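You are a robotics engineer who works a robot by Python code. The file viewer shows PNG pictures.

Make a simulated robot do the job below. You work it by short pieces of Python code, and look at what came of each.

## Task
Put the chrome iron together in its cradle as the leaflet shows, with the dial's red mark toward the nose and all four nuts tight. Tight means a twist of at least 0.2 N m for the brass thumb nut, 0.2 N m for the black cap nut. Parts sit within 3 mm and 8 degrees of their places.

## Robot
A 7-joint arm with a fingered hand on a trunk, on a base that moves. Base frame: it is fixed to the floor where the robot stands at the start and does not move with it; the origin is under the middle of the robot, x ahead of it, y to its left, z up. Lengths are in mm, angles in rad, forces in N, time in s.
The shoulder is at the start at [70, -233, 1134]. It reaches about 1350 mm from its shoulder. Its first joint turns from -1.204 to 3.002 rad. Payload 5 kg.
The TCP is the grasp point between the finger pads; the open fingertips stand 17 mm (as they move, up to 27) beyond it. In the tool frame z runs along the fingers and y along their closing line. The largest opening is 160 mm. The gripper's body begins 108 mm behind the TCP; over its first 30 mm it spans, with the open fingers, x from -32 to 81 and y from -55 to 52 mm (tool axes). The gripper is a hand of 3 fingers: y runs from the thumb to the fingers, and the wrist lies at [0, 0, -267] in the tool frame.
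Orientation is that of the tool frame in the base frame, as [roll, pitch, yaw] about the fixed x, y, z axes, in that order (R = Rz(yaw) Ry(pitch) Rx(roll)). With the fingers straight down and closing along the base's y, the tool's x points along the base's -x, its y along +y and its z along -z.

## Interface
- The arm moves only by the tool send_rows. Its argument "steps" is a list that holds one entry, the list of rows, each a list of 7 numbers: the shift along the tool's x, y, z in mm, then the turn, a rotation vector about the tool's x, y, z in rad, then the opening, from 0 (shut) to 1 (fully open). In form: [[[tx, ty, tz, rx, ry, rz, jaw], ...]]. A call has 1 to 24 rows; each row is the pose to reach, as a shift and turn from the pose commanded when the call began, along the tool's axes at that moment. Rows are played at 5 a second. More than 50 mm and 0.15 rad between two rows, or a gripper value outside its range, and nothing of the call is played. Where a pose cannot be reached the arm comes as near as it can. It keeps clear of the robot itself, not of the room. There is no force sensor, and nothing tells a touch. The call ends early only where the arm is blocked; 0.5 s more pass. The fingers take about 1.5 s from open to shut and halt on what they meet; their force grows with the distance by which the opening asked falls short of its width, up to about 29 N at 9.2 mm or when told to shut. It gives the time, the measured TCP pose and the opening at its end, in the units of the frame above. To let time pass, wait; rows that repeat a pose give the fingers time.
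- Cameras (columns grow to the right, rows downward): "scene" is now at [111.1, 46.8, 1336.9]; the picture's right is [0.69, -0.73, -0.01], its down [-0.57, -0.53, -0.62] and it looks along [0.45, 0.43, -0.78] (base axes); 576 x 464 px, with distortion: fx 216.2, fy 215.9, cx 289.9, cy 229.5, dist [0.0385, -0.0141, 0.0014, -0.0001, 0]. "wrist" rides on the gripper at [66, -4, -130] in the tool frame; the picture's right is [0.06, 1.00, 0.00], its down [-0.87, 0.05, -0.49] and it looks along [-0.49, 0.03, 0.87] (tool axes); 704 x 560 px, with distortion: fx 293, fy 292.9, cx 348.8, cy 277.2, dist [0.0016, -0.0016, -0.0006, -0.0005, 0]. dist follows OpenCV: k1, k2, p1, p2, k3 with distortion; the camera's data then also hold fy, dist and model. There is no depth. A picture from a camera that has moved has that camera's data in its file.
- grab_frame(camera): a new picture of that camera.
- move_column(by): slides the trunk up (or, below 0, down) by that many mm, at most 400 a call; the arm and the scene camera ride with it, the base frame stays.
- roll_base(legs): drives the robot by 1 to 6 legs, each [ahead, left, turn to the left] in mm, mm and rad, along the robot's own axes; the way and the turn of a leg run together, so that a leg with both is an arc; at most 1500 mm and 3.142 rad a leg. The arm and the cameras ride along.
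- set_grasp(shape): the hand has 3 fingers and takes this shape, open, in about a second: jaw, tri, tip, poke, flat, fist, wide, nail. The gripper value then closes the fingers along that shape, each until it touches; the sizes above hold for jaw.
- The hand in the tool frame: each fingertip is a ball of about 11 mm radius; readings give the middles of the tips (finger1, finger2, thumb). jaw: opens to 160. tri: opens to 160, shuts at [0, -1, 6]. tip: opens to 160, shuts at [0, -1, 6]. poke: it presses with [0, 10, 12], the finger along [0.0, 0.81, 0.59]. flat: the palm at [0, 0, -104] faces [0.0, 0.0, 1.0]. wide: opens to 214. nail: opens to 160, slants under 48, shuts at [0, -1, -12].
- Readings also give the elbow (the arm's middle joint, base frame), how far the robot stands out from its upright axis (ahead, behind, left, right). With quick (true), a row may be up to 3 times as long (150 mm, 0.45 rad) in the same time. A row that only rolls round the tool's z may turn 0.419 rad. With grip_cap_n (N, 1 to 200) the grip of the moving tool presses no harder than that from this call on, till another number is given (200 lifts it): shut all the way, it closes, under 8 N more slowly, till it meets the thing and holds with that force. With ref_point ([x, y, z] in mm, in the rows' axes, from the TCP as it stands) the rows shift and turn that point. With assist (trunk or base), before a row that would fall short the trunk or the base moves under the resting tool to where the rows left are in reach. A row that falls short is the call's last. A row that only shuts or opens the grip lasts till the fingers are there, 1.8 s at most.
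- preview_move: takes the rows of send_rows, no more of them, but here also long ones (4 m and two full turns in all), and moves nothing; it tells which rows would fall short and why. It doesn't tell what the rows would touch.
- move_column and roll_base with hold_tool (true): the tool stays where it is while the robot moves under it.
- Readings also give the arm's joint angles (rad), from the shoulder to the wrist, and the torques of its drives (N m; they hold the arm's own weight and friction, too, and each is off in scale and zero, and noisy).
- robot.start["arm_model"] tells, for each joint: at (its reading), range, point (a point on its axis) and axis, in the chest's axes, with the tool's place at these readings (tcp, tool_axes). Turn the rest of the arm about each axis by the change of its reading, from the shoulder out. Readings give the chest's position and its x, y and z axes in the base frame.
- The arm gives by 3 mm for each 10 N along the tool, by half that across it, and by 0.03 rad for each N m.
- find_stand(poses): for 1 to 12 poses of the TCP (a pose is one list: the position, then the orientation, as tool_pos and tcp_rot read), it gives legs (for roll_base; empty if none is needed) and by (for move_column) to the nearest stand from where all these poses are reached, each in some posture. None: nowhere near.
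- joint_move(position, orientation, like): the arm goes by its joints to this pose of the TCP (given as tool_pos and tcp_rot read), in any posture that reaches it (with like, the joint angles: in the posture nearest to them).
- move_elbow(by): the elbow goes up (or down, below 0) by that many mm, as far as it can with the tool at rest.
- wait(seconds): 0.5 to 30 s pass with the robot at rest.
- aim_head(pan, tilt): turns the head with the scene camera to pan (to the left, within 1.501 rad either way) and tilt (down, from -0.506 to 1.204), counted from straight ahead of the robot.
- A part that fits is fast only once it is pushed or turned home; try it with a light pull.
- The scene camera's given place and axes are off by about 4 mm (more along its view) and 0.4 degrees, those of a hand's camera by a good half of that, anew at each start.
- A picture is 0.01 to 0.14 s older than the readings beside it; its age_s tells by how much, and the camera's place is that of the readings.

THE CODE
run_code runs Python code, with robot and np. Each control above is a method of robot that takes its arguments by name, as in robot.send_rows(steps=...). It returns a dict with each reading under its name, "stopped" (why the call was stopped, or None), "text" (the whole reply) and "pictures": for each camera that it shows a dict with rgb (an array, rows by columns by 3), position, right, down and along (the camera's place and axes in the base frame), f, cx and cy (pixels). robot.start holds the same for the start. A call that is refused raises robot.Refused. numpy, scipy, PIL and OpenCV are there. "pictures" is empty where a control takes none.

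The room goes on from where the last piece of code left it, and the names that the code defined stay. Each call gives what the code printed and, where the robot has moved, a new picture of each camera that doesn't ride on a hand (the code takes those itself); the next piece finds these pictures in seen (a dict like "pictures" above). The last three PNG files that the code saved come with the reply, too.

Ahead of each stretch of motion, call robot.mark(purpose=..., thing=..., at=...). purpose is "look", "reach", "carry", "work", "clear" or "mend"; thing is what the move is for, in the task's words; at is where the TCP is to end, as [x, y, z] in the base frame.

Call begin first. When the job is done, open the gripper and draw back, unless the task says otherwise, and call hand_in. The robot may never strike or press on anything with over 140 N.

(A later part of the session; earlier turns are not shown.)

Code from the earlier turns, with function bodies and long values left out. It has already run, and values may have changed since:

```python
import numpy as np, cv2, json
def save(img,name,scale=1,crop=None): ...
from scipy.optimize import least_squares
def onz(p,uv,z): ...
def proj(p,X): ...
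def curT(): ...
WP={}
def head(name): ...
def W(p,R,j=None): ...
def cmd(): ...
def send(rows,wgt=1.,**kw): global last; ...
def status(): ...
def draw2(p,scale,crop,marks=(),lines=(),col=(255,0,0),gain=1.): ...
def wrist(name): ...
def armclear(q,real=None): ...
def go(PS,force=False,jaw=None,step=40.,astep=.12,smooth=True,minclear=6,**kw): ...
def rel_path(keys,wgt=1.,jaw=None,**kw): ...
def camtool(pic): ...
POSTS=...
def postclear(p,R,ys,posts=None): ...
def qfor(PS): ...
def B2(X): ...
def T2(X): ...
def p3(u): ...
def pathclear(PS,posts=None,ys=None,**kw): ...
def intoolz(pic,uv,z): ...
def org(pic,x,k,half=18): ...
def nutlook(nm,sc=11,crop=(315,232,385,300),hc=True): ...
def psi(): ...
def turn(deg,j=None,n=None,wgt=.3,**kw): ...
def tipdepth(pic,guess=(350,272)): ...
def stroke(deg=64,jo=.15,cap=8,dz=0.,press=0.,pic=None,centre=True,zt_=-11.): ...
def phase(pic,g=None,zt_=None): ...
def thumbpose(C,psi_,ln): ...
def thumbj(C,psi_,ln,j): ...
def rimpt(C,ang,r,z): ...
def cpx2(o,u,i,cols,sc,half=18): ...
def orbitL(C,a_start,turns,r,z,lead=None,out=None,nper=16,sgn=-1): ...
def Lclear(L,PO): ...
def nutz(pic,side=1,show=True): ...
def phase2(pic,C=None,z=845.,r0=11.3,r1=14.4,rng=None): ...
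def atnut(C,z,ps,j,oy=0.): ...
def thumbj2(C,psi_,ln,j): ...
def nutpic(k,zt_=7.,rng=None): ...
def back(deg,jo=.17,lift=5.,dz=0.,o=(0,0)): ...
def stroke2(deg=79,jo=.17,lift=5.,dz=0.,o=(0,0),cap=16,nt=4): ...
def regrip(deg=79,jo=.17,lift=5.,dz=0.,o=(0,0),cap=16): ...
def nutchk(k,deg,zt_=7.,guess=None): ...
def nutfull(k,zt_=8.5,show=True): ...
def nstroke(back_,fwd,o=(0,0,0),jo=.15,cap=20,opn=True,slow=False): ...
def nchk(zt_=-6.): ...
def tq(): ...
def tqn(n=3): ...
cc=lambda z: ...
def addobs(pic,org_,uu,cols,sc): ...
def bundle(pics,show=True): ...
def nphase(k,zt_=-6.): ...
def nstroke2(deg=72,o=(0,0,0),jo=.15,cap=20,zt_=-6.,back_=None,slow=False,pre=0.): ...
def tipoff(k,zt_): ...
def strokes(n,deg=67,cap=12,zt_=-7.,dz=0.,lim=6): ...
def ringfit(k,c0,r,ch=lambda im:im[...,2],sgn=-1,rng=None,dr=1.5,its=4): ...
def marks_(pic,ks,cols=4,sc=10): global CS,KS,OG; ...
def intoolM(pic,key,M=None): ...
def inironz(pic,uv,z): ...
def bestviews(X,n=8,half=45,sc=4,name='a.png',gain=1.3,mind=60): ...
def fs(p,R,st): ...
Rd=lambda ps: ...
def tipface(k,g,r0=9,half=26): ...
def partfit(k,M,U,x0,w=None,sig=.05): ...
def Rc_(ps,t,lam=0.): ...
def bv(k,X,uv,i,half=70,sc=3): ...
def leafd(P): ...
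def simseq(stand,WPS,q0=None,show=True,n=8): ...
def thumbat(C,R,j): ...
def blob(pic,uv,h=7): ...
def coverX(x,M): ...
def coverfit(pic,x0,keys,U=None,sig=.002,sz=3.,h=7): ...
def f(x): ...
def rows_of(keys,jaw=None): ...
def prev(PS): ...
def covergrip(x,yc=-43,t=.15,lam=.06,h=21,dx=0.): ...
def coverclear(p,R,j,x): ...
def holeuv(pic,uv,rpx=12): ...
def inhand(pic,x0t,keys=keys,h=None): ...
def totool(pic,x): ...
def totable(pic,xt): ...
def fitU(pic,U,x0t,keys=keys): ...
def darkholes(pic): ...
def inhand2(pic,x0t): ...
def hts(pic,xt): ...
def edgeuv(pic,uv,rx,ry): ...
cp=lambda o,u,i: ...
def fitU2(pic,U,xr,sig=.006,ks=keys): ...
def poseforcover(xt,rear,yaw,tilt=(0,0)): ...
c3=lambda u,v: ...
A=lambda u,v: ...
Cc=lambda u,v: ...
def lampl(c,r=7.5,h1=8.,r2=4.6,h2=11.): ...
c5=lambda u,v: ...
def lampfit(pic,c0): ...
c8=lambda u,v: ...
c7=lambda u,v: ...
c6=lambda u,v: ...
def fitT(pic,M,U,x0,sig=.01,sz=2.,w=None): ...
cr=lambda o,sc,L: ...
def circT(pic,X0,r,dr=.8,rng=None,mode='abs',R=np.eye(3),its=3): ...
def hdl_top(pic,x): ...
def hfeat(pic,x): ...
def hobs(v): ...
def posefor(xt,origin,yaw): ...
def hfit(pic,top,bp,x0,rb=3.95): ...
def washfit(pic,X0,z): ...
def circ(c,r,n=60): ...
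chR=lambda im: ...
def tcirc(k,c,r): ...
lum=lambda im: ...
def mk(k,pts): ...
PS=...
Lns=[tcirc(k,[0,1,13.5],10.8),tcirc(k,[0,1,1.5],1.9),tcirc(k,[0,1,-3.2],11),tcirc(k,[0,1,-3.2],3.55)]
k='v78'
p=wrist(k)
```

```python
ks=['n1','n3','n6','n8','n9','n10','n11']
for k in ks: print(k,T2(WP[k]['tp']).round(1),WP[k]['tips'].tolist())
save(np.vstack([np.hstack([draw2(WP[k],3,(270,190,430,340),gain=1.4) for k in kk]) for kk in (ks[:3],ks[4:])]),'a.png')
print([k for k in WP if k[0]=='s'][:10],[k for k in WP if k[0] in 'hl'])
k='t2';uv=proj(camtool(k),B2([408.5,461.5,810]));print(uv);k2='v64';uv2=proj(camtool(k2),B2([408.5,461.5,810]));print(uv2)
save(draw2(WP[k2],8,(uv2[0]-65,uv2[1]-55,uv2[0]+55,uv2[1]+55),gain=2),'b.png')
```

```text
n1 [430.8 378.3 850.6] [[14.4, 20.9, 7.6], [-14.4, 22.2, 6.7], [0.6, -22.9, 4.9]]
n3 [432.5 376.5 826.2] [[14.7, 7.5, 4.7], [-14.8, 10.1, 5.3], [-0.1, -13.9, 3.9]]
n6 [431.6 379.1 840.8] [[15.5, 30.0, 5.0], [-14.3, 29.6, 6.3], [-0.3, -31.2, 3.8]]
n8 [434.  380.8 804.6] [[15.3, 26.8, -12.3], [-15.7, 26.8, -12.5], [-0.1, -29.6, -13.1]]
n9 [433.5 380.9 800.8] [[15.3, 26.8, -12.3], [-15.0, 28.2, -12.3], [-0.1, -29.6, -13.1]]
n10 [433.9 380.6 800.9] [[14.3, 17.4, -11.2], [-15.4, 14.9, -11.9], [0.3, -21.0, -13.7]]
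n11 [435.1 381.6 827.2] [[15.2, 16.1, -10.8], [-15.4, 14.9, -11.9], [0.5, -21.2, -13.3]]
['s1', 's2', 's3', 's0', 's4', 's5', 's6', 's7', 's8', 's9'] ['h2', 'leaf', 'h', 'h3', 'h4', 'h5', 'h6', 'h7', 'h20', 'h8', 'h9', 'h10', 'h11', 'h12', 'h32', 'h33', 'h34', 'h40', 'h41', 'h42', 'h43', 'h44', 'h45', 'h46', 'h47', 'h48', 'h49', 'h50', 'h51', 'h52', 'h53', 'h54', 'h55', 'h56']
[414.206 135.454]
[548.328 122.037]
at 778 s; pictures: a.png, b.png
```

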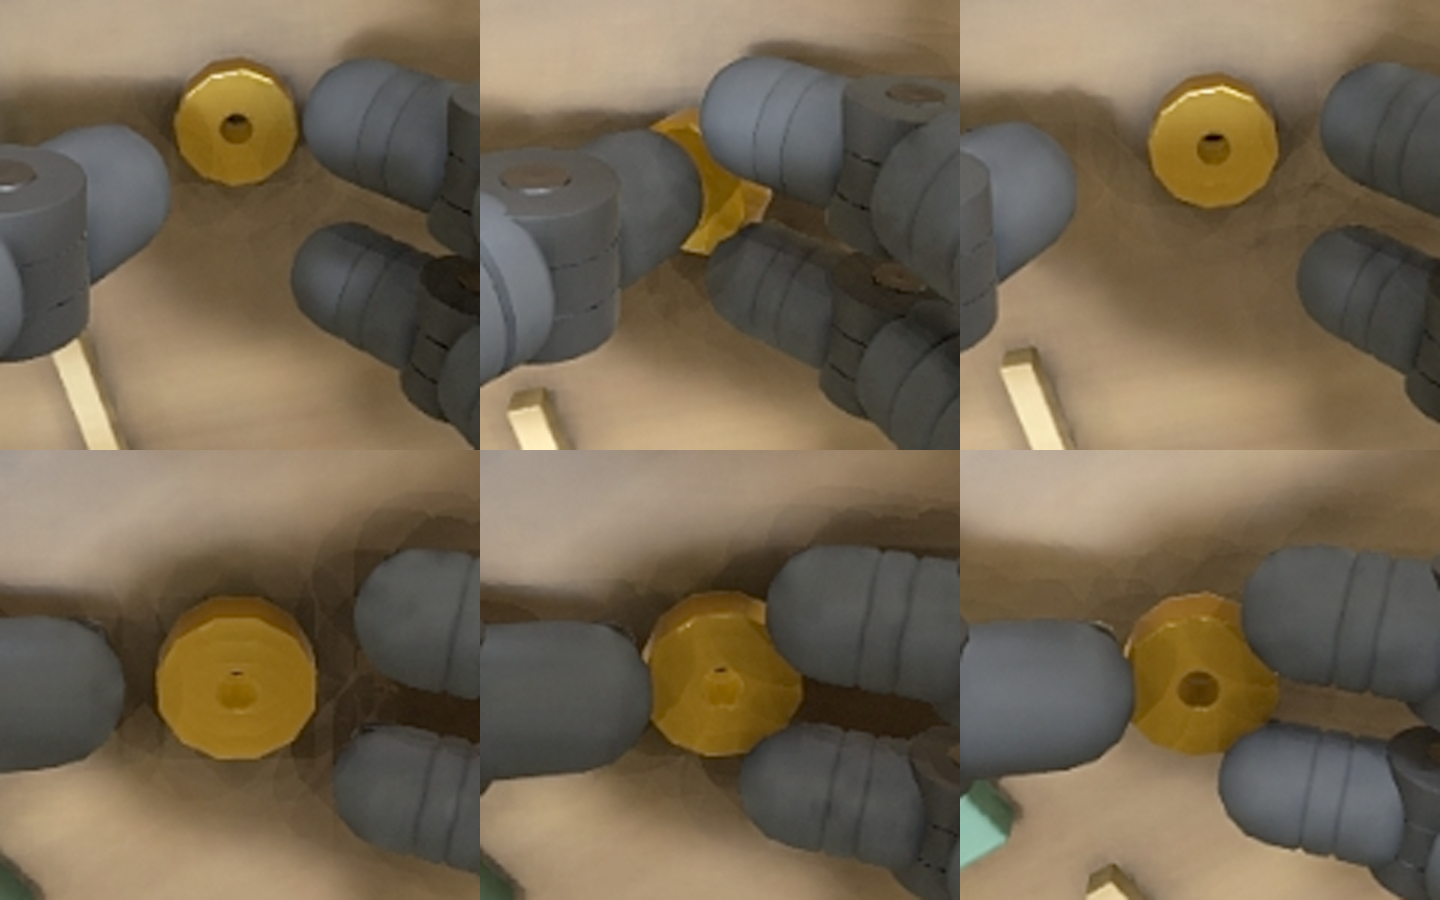

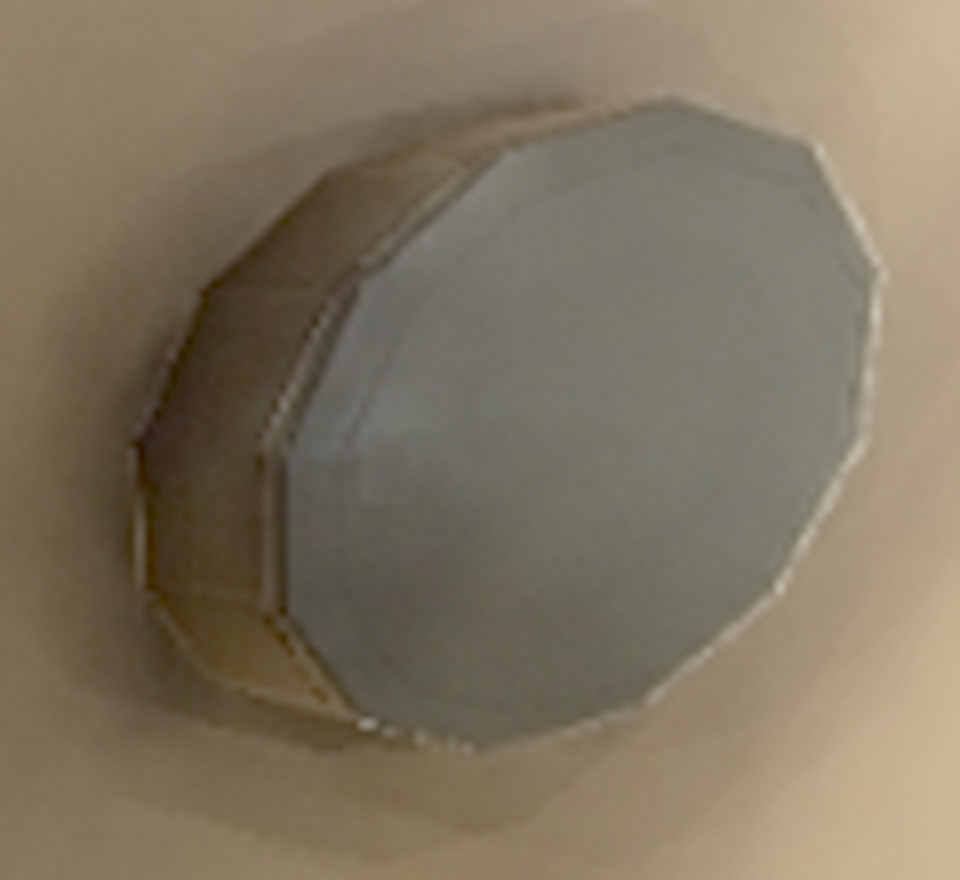

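```python
top=cr((483,67),8,[(672,97),(815,148),(880,272),(865,440),(778,592),(642,705),(485,748),(357,713),(288,612),(288,452),(362,283),(503,157)])
bot=cr((483,67),8,[(212,685),(143,592),(135,447),(203,290),(330,172)]);bi=[7,8,9,10,11]
pc=camtool('v64')
def f(x):
    t=x[2]-np.radians(30)*np.arange(12)
    Tp=np.c_[x[0]+x[3]*np.cos(t),x[1]+x[3]*np.sin(t),np.full(12,799.8+x[4])];Bt=np.c_[x[0]+(x[3]+x[5])*np.cos(t),x[1]+(x[3]+x[5])*np.sin(t),np.full(12,799.8)][bi]
    return np.r_[(proj(pc,B2(Tp))-top).ravel(),(proj(pc,B2(Bt))-bot).ravel()]
best=min([least_squares(f,[408,461,t0,13.3,14,.3]) for t0 in (0,1.5,3,4.5)],key=lambda o:o.cost);print(best.x.round(2),np.degrees(best.x[2])%30,np.abs(best.fun).max())
bestviews([415,567,810],n=8,half=45,sc=4,name='a.png',gain=1.8)
lf=WP['leaf']['rgb'];print(lf.shape)
```

```text
[407.98 461.39   1.95  13.42  14.88   0.31] 21.455403135416006 0.7263405760442083
[('b3', 161), ('b2', 162), ('t2', 165), ('b4', 166), ('b1', 182), ('t1', 184), ('t3', 192), ('n4', 254)]
(560, 704, 3)
at 778 s; pictures: a.png
```

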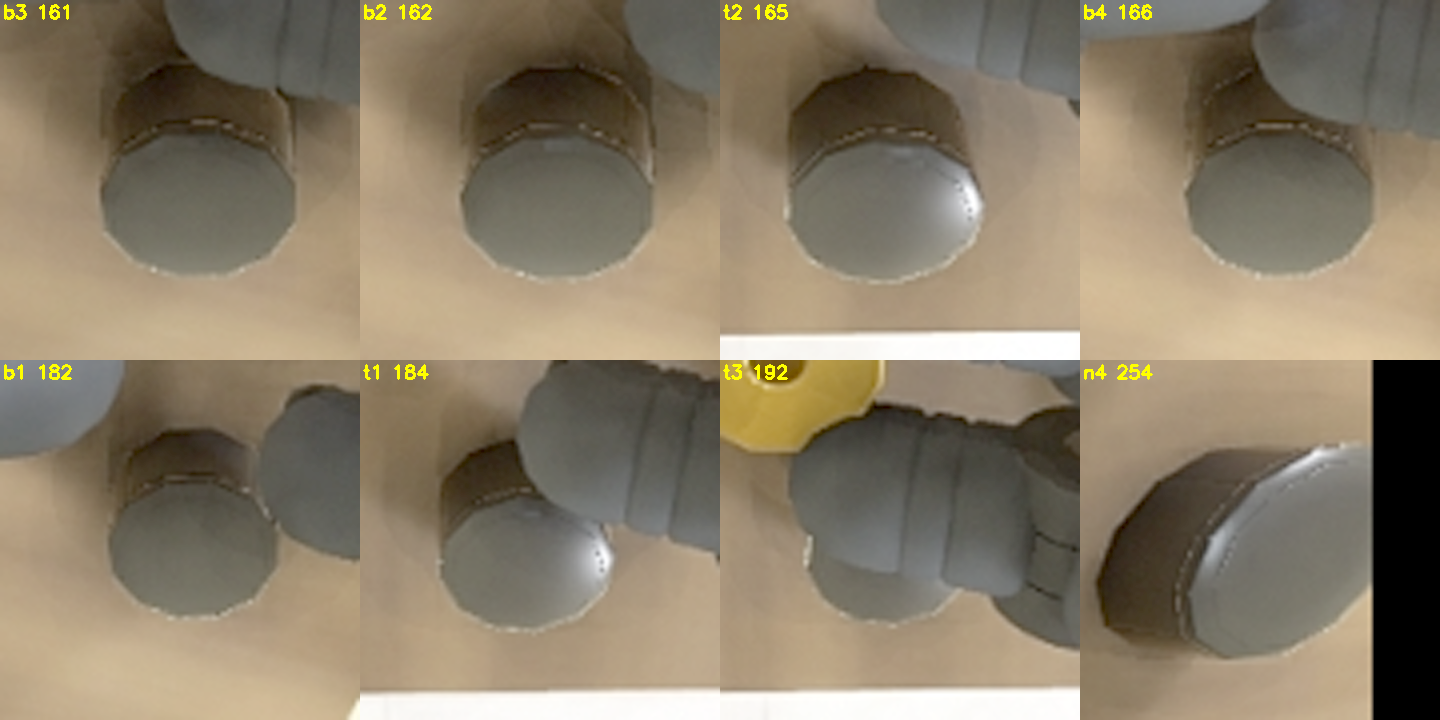

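```python
h=head('h57');save(h['rgb'],'a.png',4,(90,280,330,460))
for uv in [(156,343),(156,378),(198,327),(206,357),(253,307),(268,329),(242,391),(252,420),(270,375),(283,401)]: print(T2(onz(h,uv,808.5)).round(0),end=' ')
print(T2(onz(h,(127,424),815)).round(1),T2(onz(h,(210,387),815)).round(1))
print([ (j['range']) for j in robot.start['arm_model']['joints']] if 'joints' in robot.start['arm_model'] else robot.start['arm_model'].keys())
for k in ('b3','b2','t2'):
    c,r,e=circT(k,[415,567,815],13.2,dr=1.);print(k,c.round(1),r,e)
```

```text
[570. 527. 808.] [484. 528. 808.] [572. 448. 808.] [482. 449. 808.] [571. 319. 808.] [483. 320. 808.] [386. 413. 808.] [339. 415. 808.] [386. 363. 808.] [338. 365. 808.] [421.7 562.3 815. ] [413.9 455.1 815. ]
dict_keys(['at', 'range', 'point', 'axis', 'slides', 'tcp', 'tool_axes'])
b3 [416.2 567.6 815. ] 13.41 0.46
b2 [416.5 569.2 815. ] 13.05 0.21
t2 [416.4 569.4 815. ] 13.07 0.26
at 778 s; pictures: a.png
```

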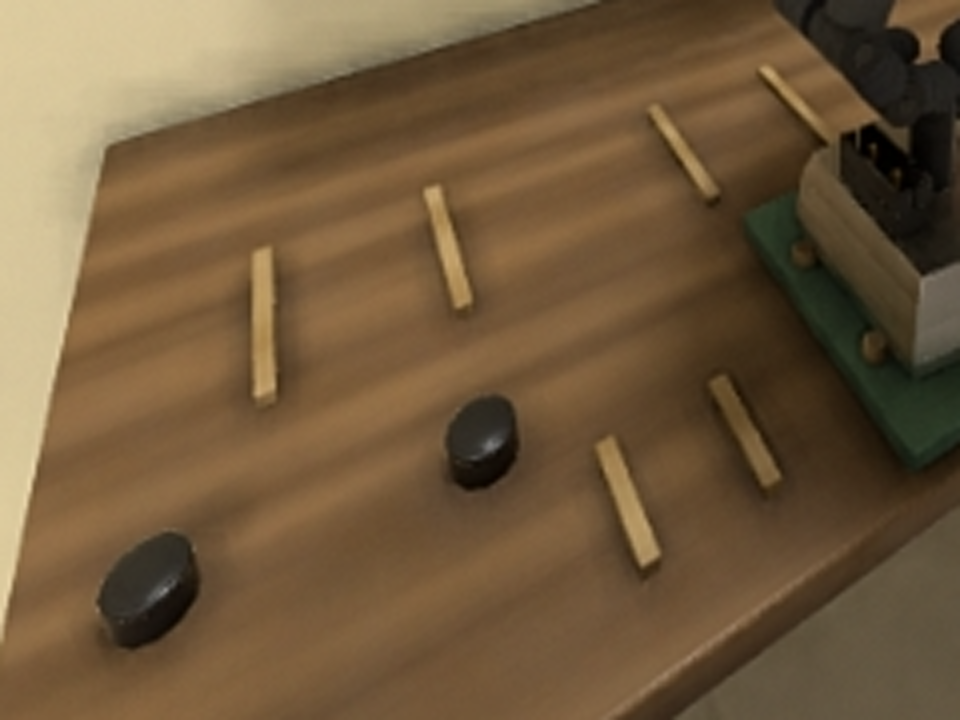

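```python
print(robot.start['arm_model']['range'])
POSTS.pop('cap1',None);POSTS.update(stick2a=(378,420,808.5,6),stick2b=(350,420,808.5,6),stick3=(482,455,808.5,6),stick4=(484,534,808.5,6))
C1=np.array([408.0,461.4]);ps1=156.5
PS=[W([384.3,253.5,914],Rd(90),.15),W([384.5,256,942],Rd(93),.18),W([394,350,938],Rd(122),.22),W([405,445,880],Rd(150),.23),atnut(C1,838,ps1,.23,1.),atnut(C1,821,ps1,.23,1.)]
L=pathclear(PS,step=38,astep=.14)
print(postclear(np.r_[C1,801.],Rd(ps1),(29.4,29.4,31)))
PS2=PS+[atnut(C1,900,190,.1),atnut([392,330],950,230,.1),atnut([384,160],950,280,.1),atnut([384,148],915,290,.1)]+[atnut([384,148],912,x,.1) for x in (200,110,20,-20)]
Q=qfor(PS2);print(np.array(Q)[::6].round(2));print(min(armclear(q)[0] for q in Q))
```

```text
[[-1.15192, 2.96706], [-0.40143, 2.56563], [-2.56563, 2.56563], [0.03491, 2.51327], [-1.46608, 1.46608], [-2.00713, 2.00713], [-3.00197, 3.00197]]
{'rear': (8.2, 36, 0), 'postr': (7.5, 36, 0), 'stick3': (27.1, 41, 11)}
rows 12 err 0.0 clear min 76 end 81 q end [ 2.59 -0.03 -1.72  2.17 -0.74  0.7   0.42] | every row is in reach
{'rear': (122.5, 56), 'front': (228.4, 56), 'plugn': (95.7, 56), 'plugf': (95.2, 56), 'postr': (116.1, 56), 'postf': (221.2, 56), 'stick1a': (76.1, 0), 'stick1b': (71.3, 0), 'stick2a': (23.4, 0), 'stick2b': (29.9, 2), 'stick3': (13.3, 41), 'stick4': (78.2, 40)}
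[[ 2.6   0.28 -1.87  2.12 -1.    0.84  1.08]
 [ 2.67  0.16 -1.76  2.1  -0.88  0.9   0.66]
 [ 2.61 -0.02 -1.73  2.16 -0.72  0.72  0.27]
 [ 2.77  0.08 -1.8   2.09 -0.66  0.92 -0.53]
 [ 2.87  0.19 -2.13  2.09 -0.61  0.98 -1.56]
 [ 2.88  0.17 -2.42  2.06 -0.5   0.94 -2.46]
 [ 2.83  0.22 -2.34  2.07 -0.61  0.91 -1.84]
 [ 2.78  0.26 -2.27  2.06 -0.73  0.89 -1.16]
 [ 2.73  0.29 -2.19  2.06 -0.83  0.87 -0.47]
 [ 2.68  0.32 -2.12  2.06 -0.93  0.85  0.22]
 [ 2.63  0.34 -2.05  2.05 -1.02  0.83  0.91]
 [ 2.58  0.36 -1.99  2.04 -1.11  0.82  1.61]
 [ 2.53  0.37 -1.93  2.03 -1.18  0.81  2.31]]
61.23990984232212
at 778 s; pictures: scene
```

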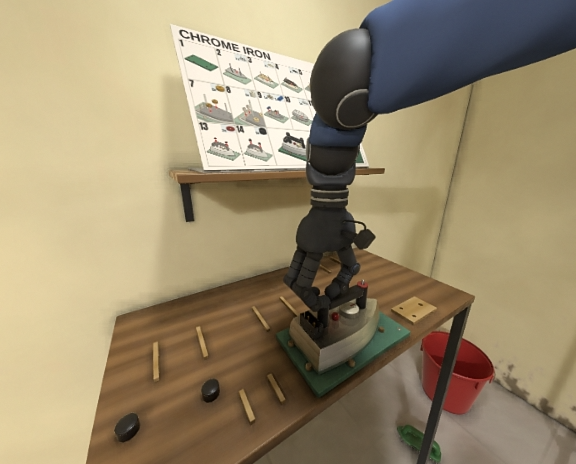

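```python
robot.mark(purpose='clear',thing='red washer',at=B2([384.5,256,942]).tolist())
send([[0,0,0,0,0,0,.15]],grip_cap_n=200)
p=wrist('v79');print(p['tips']);save(draw2(camtool('v79'),8,(300,215,400,300),gain=1.6),'b.png')
k='v79';print(ringfit(k,[0,1,-2],11,ch=chR,sgn=-1))
```

```text
[[ 15.5  22.8 -11.3]
 [-14.3  22.3 -12.1]
 [  0.4 -23.4 -13.1]]
(array([ 0.894,  1.505, -2.   ]), np.float64(11.19))
at 780 s; pictures: scene, b.png
```

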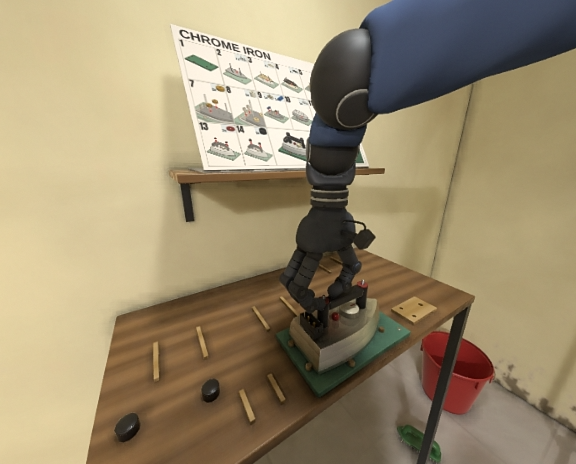

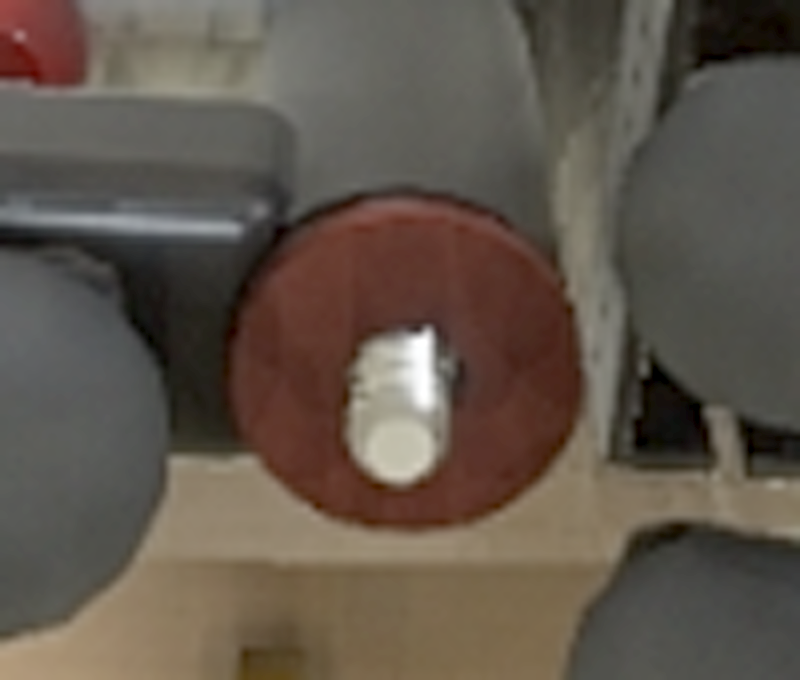

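```python
robot.mark(purpose='reach',thing='black cap nut',at=B2([408.9,461,801]).tolist())
go(PS,step=38,astep=.14)
k='v80';p=wrist(k)
def gon(c,r,ph): t=np.radians(ph+30*np.arange(13));return np.array(c)+r*np.c_[np.cos(t),np.sin(t),0*t]
def tl(k,X): return WP[k]['tp']+np.array(X,float)@WP[k]['tR'].T
save(np.hstack([draw2(camtool(k),8,(305,205,395,295),lines=[tl(k,gon([0,1,5.5],13.4,15)),tl(k,gon([0,1,20.5],13.6,15))],col=(0,255,0),gain=1.8),draw2(camtool(k),8,(305,205,395,295),gain=1.8)]),'a.png')
```

```text
rows 11 err 0.0 clear min 76 end 81 q end [ 2.59 -0.03 -1.72  2.17 -0.74  0.7   0.42] | every row is in reach
t 782.6 tcp [408.9 463.2 818.6] z [-0.003  0.001 -1.   ] y [-0.915  0.403  0.004] meas-cmd [ 0.4  1.2 -2.1] [ 3.5  2.1 -4. ] open 35.7 
   q [2.587, -0.03, -1.724, 2.168, -0.745, 0.702, 0.419] tq [27.43, 17.61, 10.77, -10.82, 0.06, -0.07, -0.09] clear 79
at 783 s; pictures: scene, a.png
```

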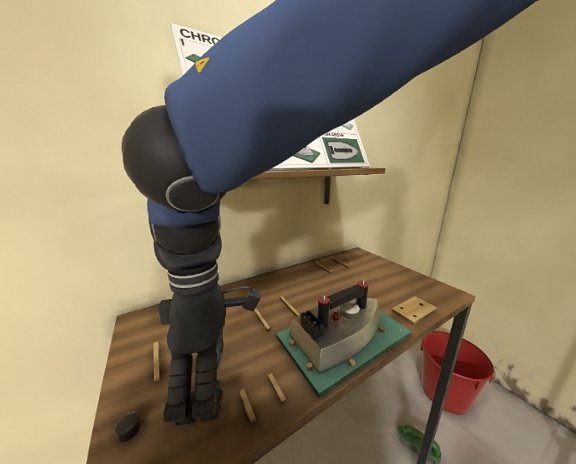

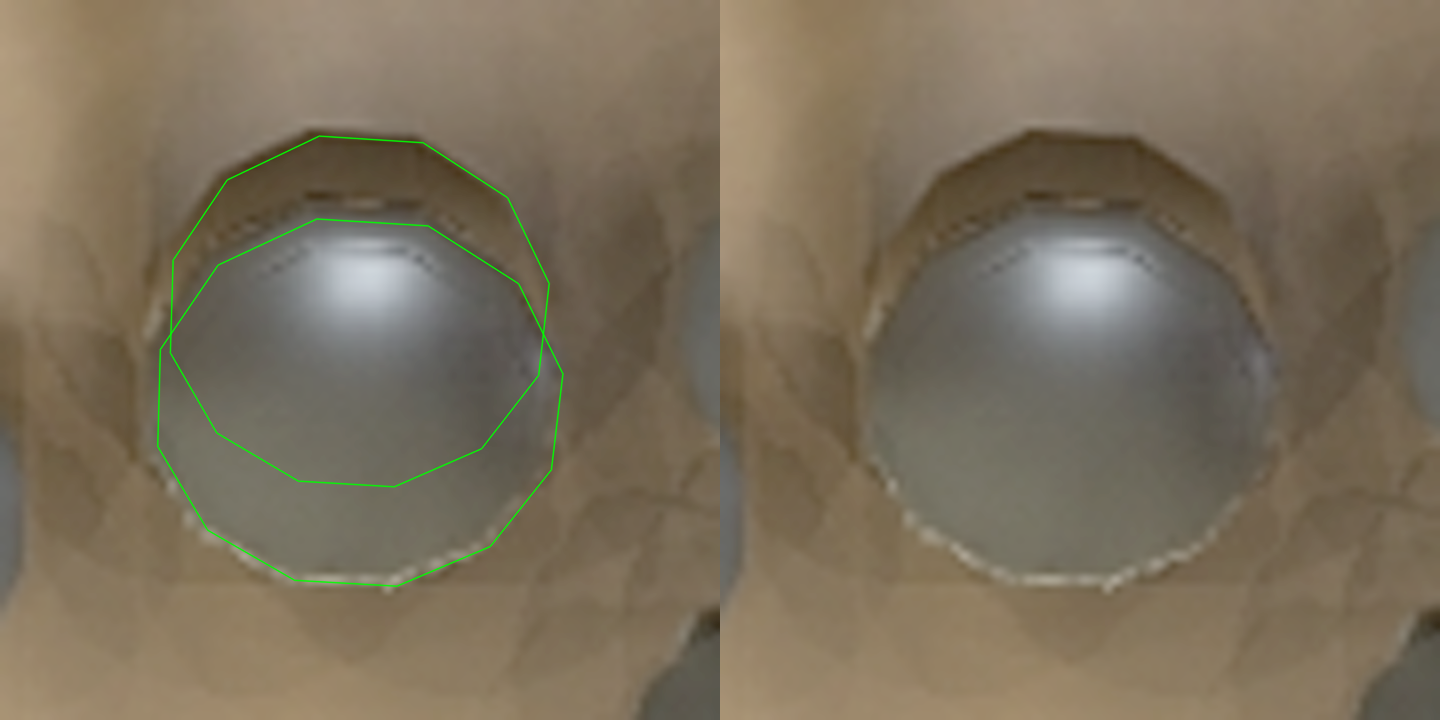

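```python
send([[0.2,-0.5,10,0,0,0,.22],[0.3,-0.7,17.5,0,0,0,.21],[0.3,-0.7,21.1,0,0,0,.2]]);status()
k='v81';p=wrist(k)
send([[0,0,0,0,0,0,.05]]*4,grip_cap_n=6);status()
k2='v82';p=wrist(k2);print(p['tips'])
save(np.hstack([draw2(camtool(k),7,(305,215,400,315),lines=[tl(k,gon([0,1.2,-15.6],13.4,15)),tl(k,gon([0,1.2,-.6],13.6,15))],col=(0,255,0),gain=1.8) for k in (k,k2)]),'a.png')
```

```text
t 783.7 tcp [408.2 462.7 798. ] z [-0.003  0.002 -1.   ] y [-0.915  0.403  0.004] meas-cmd [-0.7  1.3 -1.5] [ 4.2  1.6 -4. ] open 32.2 
   q [2.571, -0.045, -1.744, 2.183, -0.73, 0.66, 0.431] tq [28.44, 18.28, 11.68, -10.21, -0.02, -0.17, -0.12] clear 70 
t 785.1 tcp [408.6 462.7 798.2] z [-0.001  0.002 -1.   ] y [-0.915  0.403  0.002] meas-cmd [-0.3  1.4 -1.2] [ 3.7 -0.  -4.2] open 18.5 
   q [2.571, -0.045, -1.744, 2.183, -0.73, 0.66, 0.431] tq [27.56, 17.27, 10.71, -10.23, 0.03, -0.06, -0.13] clear 70 
[[ 15.3  19.1 -12. ]
 [-14.9  18.6 -12.2]
 [  0.2 -20.8 -13.2]]
at 785 s; pictures: scene, a.png
```

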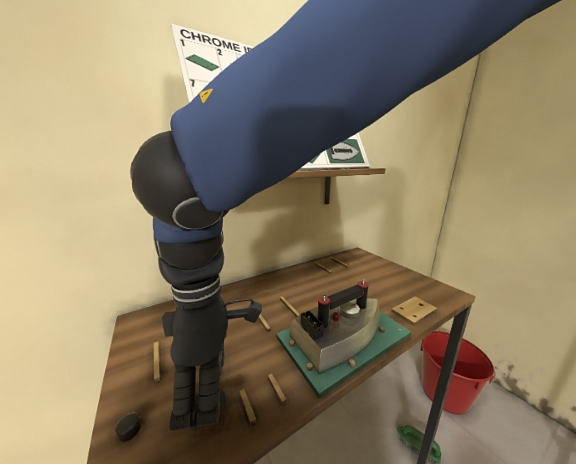

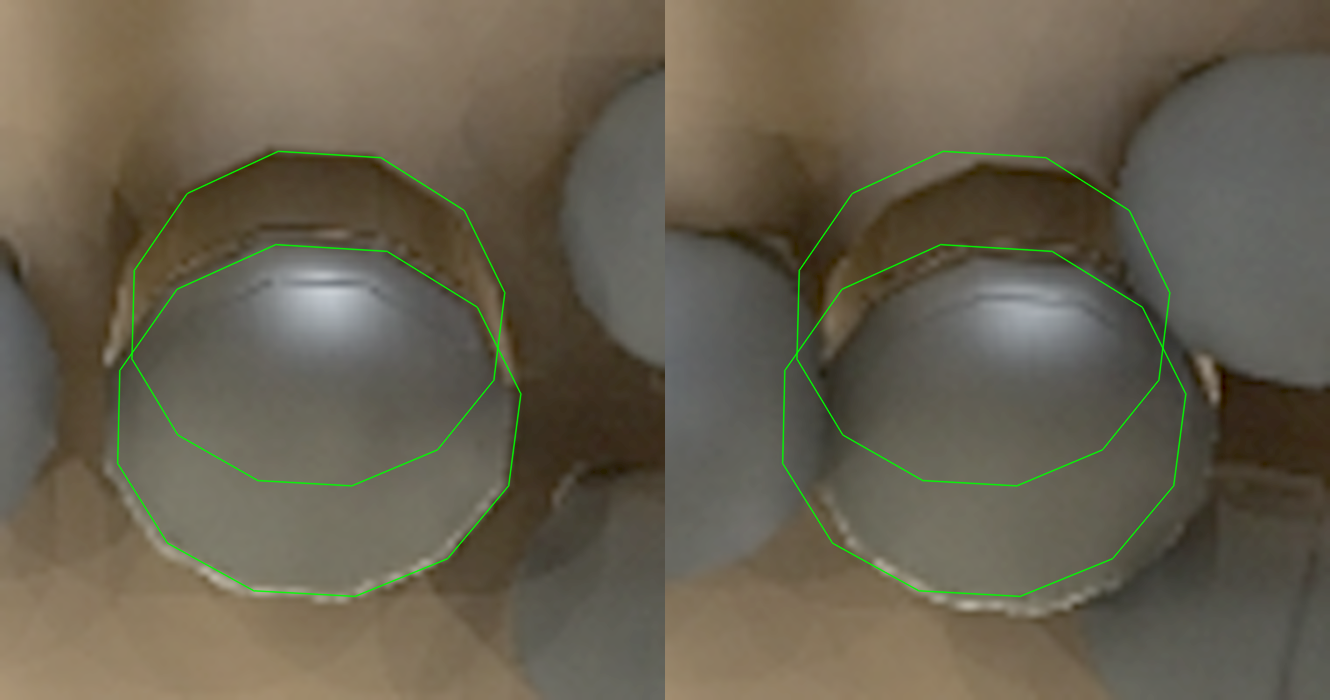

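```python
robot.mark(purpose='carry',thing='black cap nut',at=B2([384,151,930]).tolist())
rel_path([((0,0,5),),((0,0,13),),((0,0,23),),((0,0,36),)])
k='v83';p=wrist(k);print(p['tips'])
save(np.hstack([draw2(camtool(k),7,(305,215,400,315),lines=[tl(k,gon([-.7,3.3,-15.6],13.4,15)),tl(k,gon([-.7,3.3,-.6],13.6,15))],col=(0,255,0),gain=1.8),draw2(camtool(k),7,(305,215,400,315),gain=1.8)]),'a.png')
```

```text
t 786.5 tcp [408.4 461.1 834.5] z [-0.003  0.002 -1.   ] y [-0.915  0.403  0.004] meas-cmd [-0.5 -0.2 -0.9] [ 4.5  1.9 -4.2] open 18.5 
   q [2.599, -0.014, -1.717, 2.157, -0.752, 0.73, 0.408] tq [28.35, 16.92, 11.38, -11.01, -0.05, -0.11, -0.09] clear 75 
[[ 15.3  19.1 -12. ]
 [-14.9  18.6 -12.2]
 [  0.2 -20.8 -13.2]]
at 787 s; pictures: scene, a.png
```

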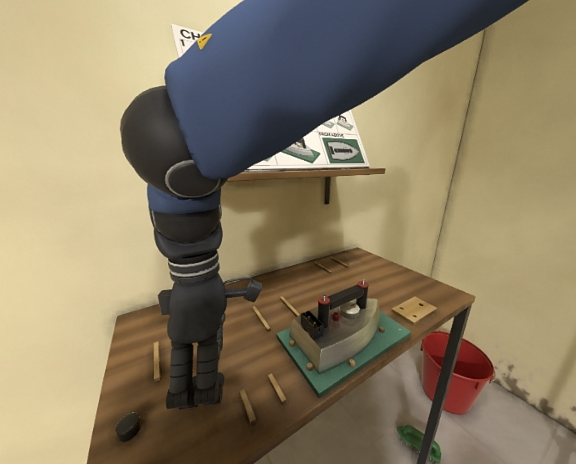

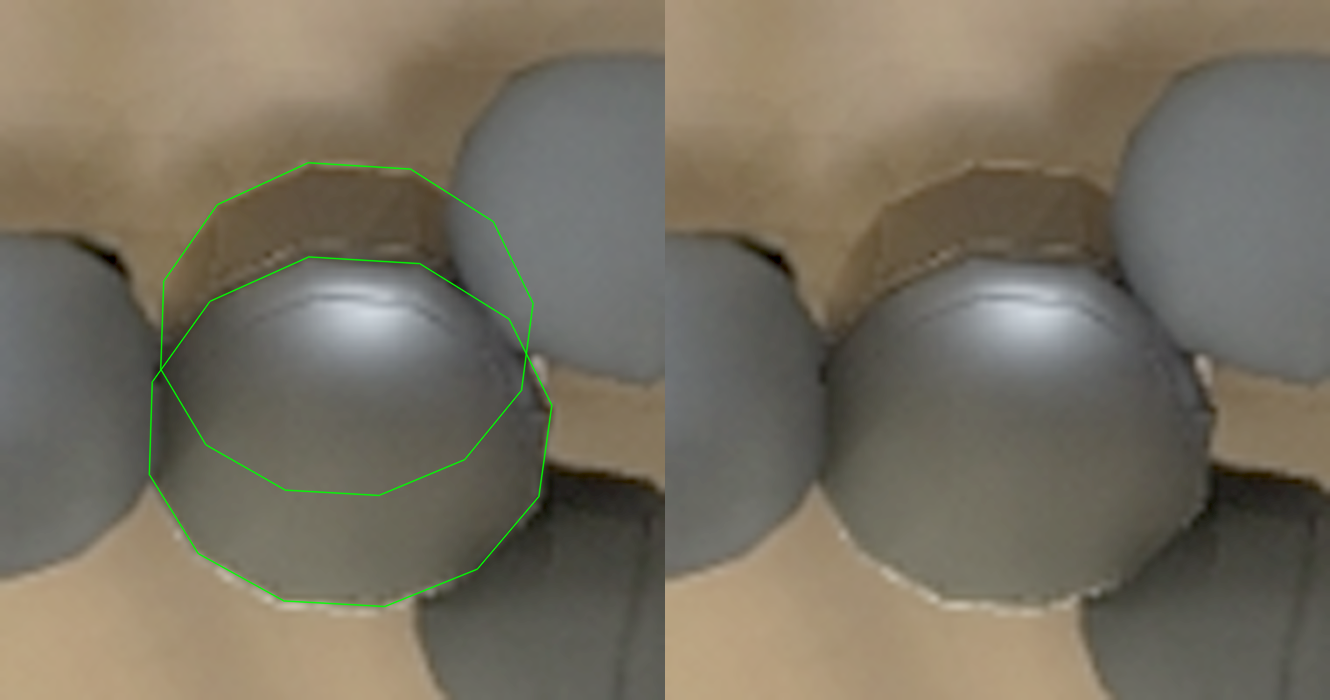

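```python
NO=np.array([-.8,3.3,0]);SF=np.array([384.0,148.1]);SR=np.array([384.0,254.3])
def over(C,z,ps,o=None,j=None):
    R=Rd(ps);o=NO if o is None else o;return W(np.r_[C,z]-R@o,R,j)
mc=T2(curT()[0]-cmd()[0])
PS=[over([407,455],880,160),over([400,380],940,170),over([390,260],956,182),over([385,175],955,189),over(SF+mc[:2],946+mc[2],190)]
L=pathclear(PS,ys=(19,19,21),step=38)
go(PS,step=38)
k='v84';p=wrist(k);print(p['tips'],T2(cmd()[0]))
save(np.hstack([draw2(camtool(k),7,(305,195,400,315),lines=[tl(k,gon([-.8,3.3,-15.6],13.4,15)),tl(k,gon([-.8,3.3,-.6],13.6,15)),tcirc(k,[-.8,3.3,33.5],11),tcirc(k,[-.8,3.3,33.5],3)],col=(0,255,0),gain=1.8),draw2(camtool(k),7,(305,195,400,315),gain=1.8)]),'a.png')
```

```text
{'front': (28.8, 18, 10)}
rows 11 err 0.0 clear min 72 end 86 q end [ 2.78  0.27 -2.22  2.02 -0.82  0.93 -0.87] | every row is in reach
rows 11 err 0.0 clear min 72 end 86 q end [ 2.78  0.27 -2.22  2.02 -0.82  0.93 -0.87] | every row is in reach
t 789.3 tcp [387.  148.2 945.7] z [-0.005 -0.002 -1.   ] y [-0.984 -0.18   0.006] meas-cmd [-0.4  0.3 -0.3] [2.4 7.  2. ] open 18.4 
   q [2.676, 0.319, -2.068, 1.997, -1.038, 0.902, -0.946] tq [34.57, 2.56, 12.09, -12.37, -0.09, -0.02, -0.04] clear 85 
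[[ 14.8  18.1 -12.9]
 [-14.9  18.6 -12.2]
 [  0.2 -20.8 -13.2]] [387.434 147.876 945.965]
at 789 s; pictures: scene, a.png
```

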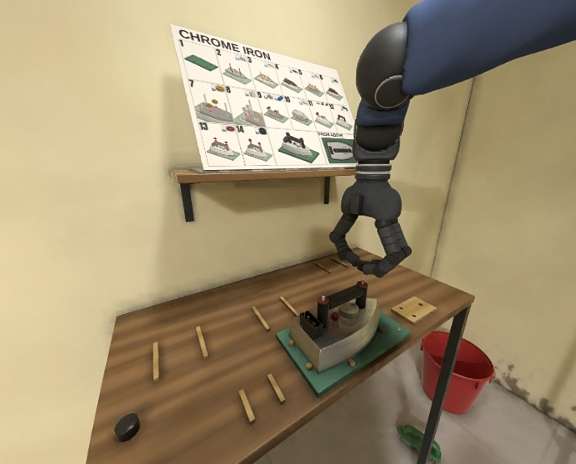

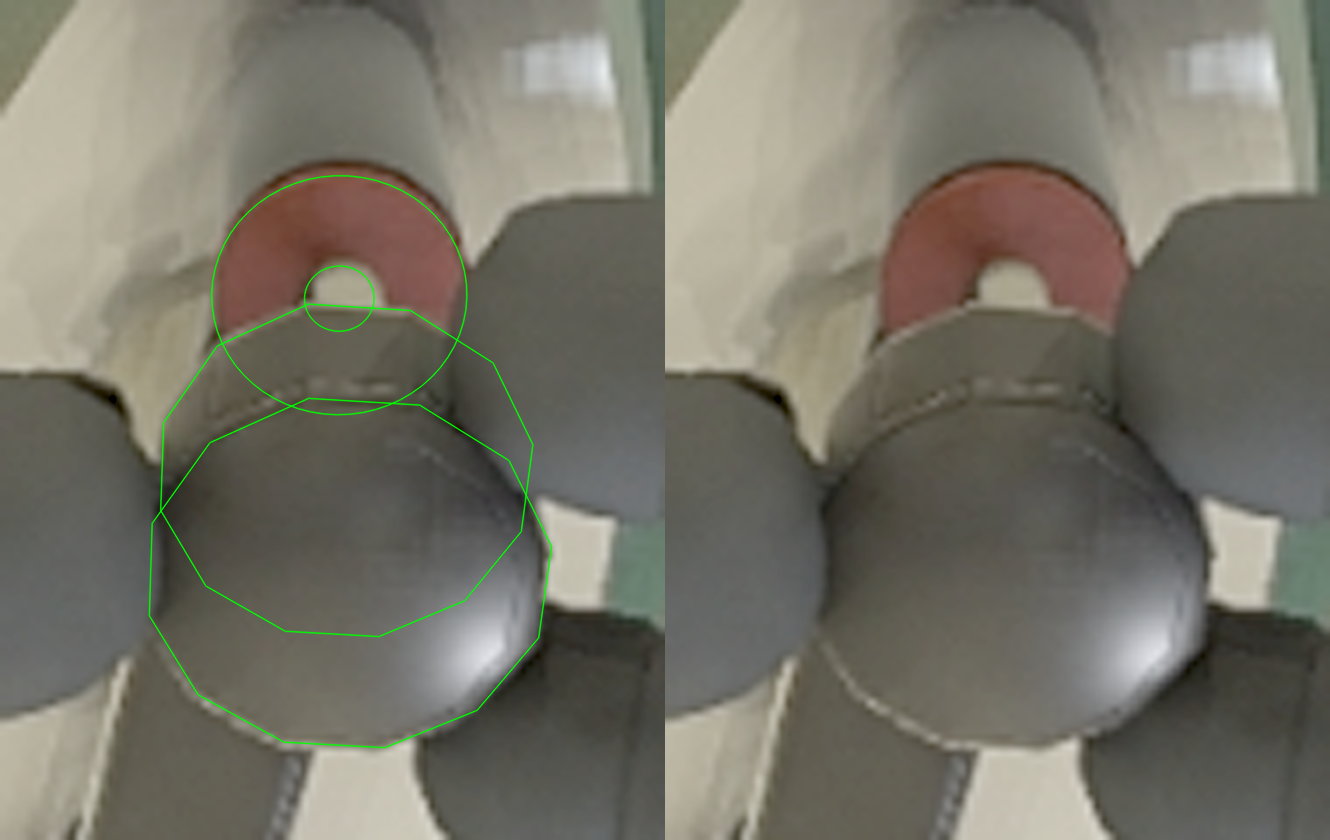

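```python
send([[.5,.7,10,0,0,0,.05],[.5,.7,18,0,0,0,.05],[.5,.7,22,0,0,0,.05]]);status()
k='v85';p=wrist(k);print(p['tips'],T2(cmd()[0]))
save(np.hstack([draw2(camtool(k),9,(315,220,390,310),lines=[tl(k,gon([-.8,3.2,-15.6],13.4,15)),tl(k,gon([-.8,3.2,-.6],13.6,15)),tcirc(k,[-.8,3.2,11.5],11)],col=(0,255,0),gain=1.8),draw2(camtool(k),9,(315,220,390,310),gain=1.8)]),'a.png')
```

```text
t 790.6 tcp [387.6 146.7 923.9] z [-0.005 -0.004 -1.   ] y [-0.984 -0.18   0.006] meas-cmd [ 0.7 -0.5  0. ] [0.3 6.5 2. ] open 18.4 
   q [2.648, 0.326, -2.065, 2.023, -1.026, 0.862, -0.923] tq [33.89, 2.76, 12.39, -12.36, -0.08, -0.1, -0.11] clear 93 
[[ 14.8  18.1 -12.9]
 [-14.9  18.6 -12.2]
 [  0.2 -20.8 -13.2]] [386.862 147.176 923.883]
at 791 s; pictures: scene, a.png
```

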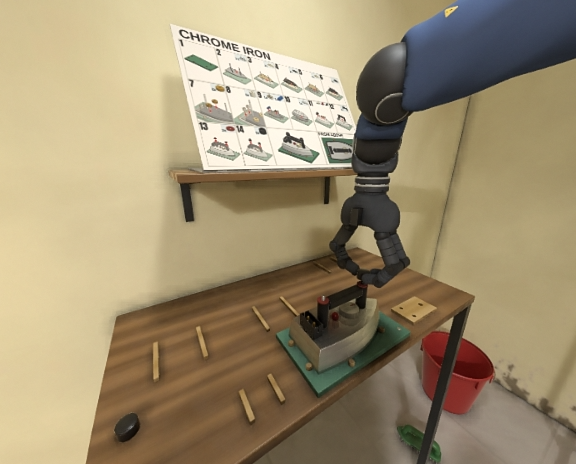

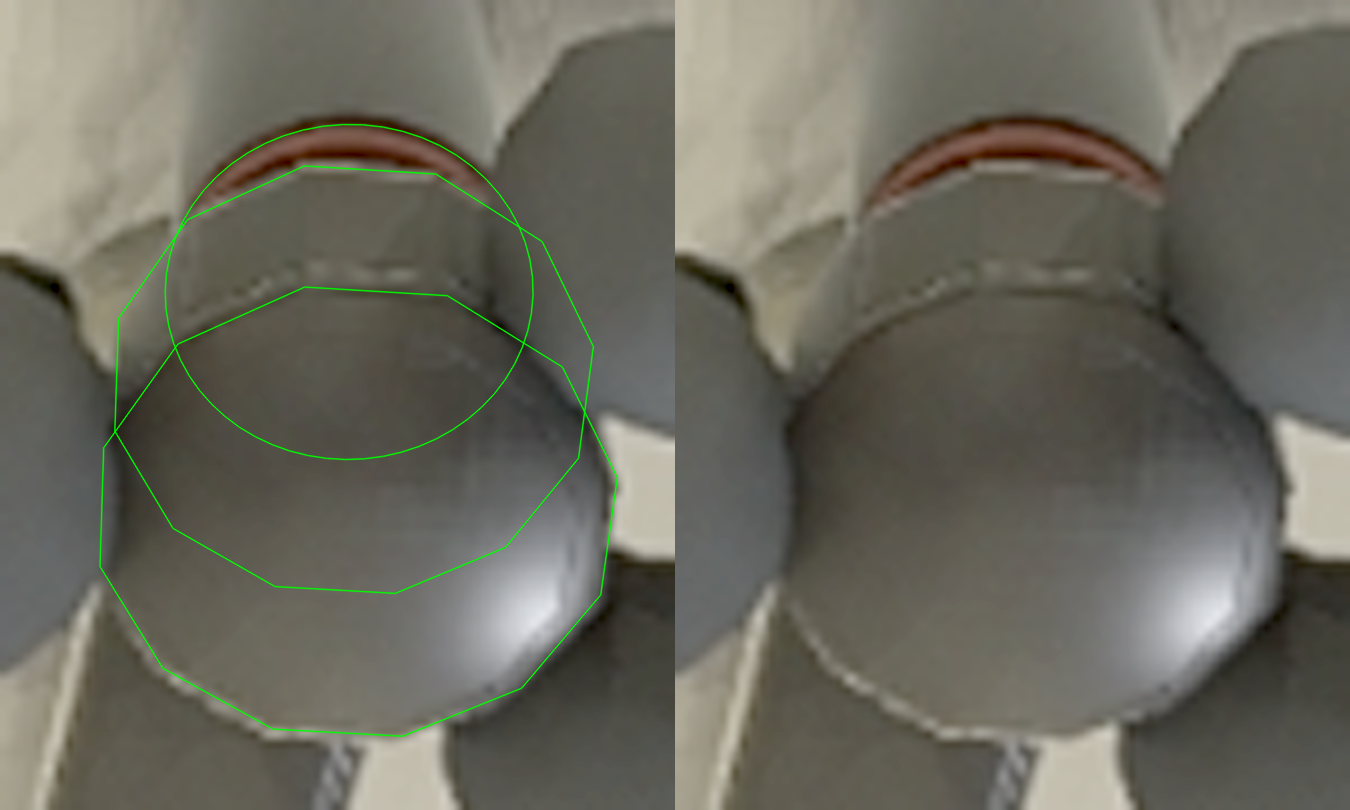

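```python
def shownut(ks,zs=None,name='a.png',o=(-.8,3.2),zb=-.6,ph=15,sc=8):
    ims=[]
    for i,k in enumerate(ks):
        L=[tl(k,gon([o[0],o[1],zb-15],13.4,ph)),tl(k,gon([o[0],o[1],zb],13.6,ph)[[9,10,11,0,1,2]])]
        if zs is not None: L.append(tcirc(k,[o[0],o[1],zs[i]],11)[np.r_[48:60,0:12]])
        ims.append(np.vstack([draw2(camtool(k),sc,(315,215,390,308),lines=L,col=(0,255,0),gain=1.8),draw2(camtool(k),sc,(315,215,390,308),gain=1.8)]))
    save(np.hstack(ims),name)
send([[0,0,3,0,0,0,.05],[0,0,5.5,0,0,0,.05]]);status()
k='v86';p=wrist(k);print(p['tips'],T2(cmd()[0]))
shownut(['v85','v86'],[11.5,6])
```

```text
t 791.4 tcp [387.  147.8 917.1] z [-0.005 -0.004 -1.   ] y [-0.984 -0.18   0.006] meas-cmd [ 0.1  0.6 -1.2] [0.2 6.3 2. ] open 18.3 
   q [2.641, 0.328, -2.063, 2.03, -1.025, 0.852, -0.918] tq [33.51, 1.66, 11.02, -12.99, -0.07, -0.56, -0.1] clear 96 
[[ 14.8  18.1 -12.9]
 [-14.9  18.6 -12.2]
 [  0.2 -20.8 -13.2]] [386.88  147.168 918.269]
at 792 s; pictures: scene, a.png
```

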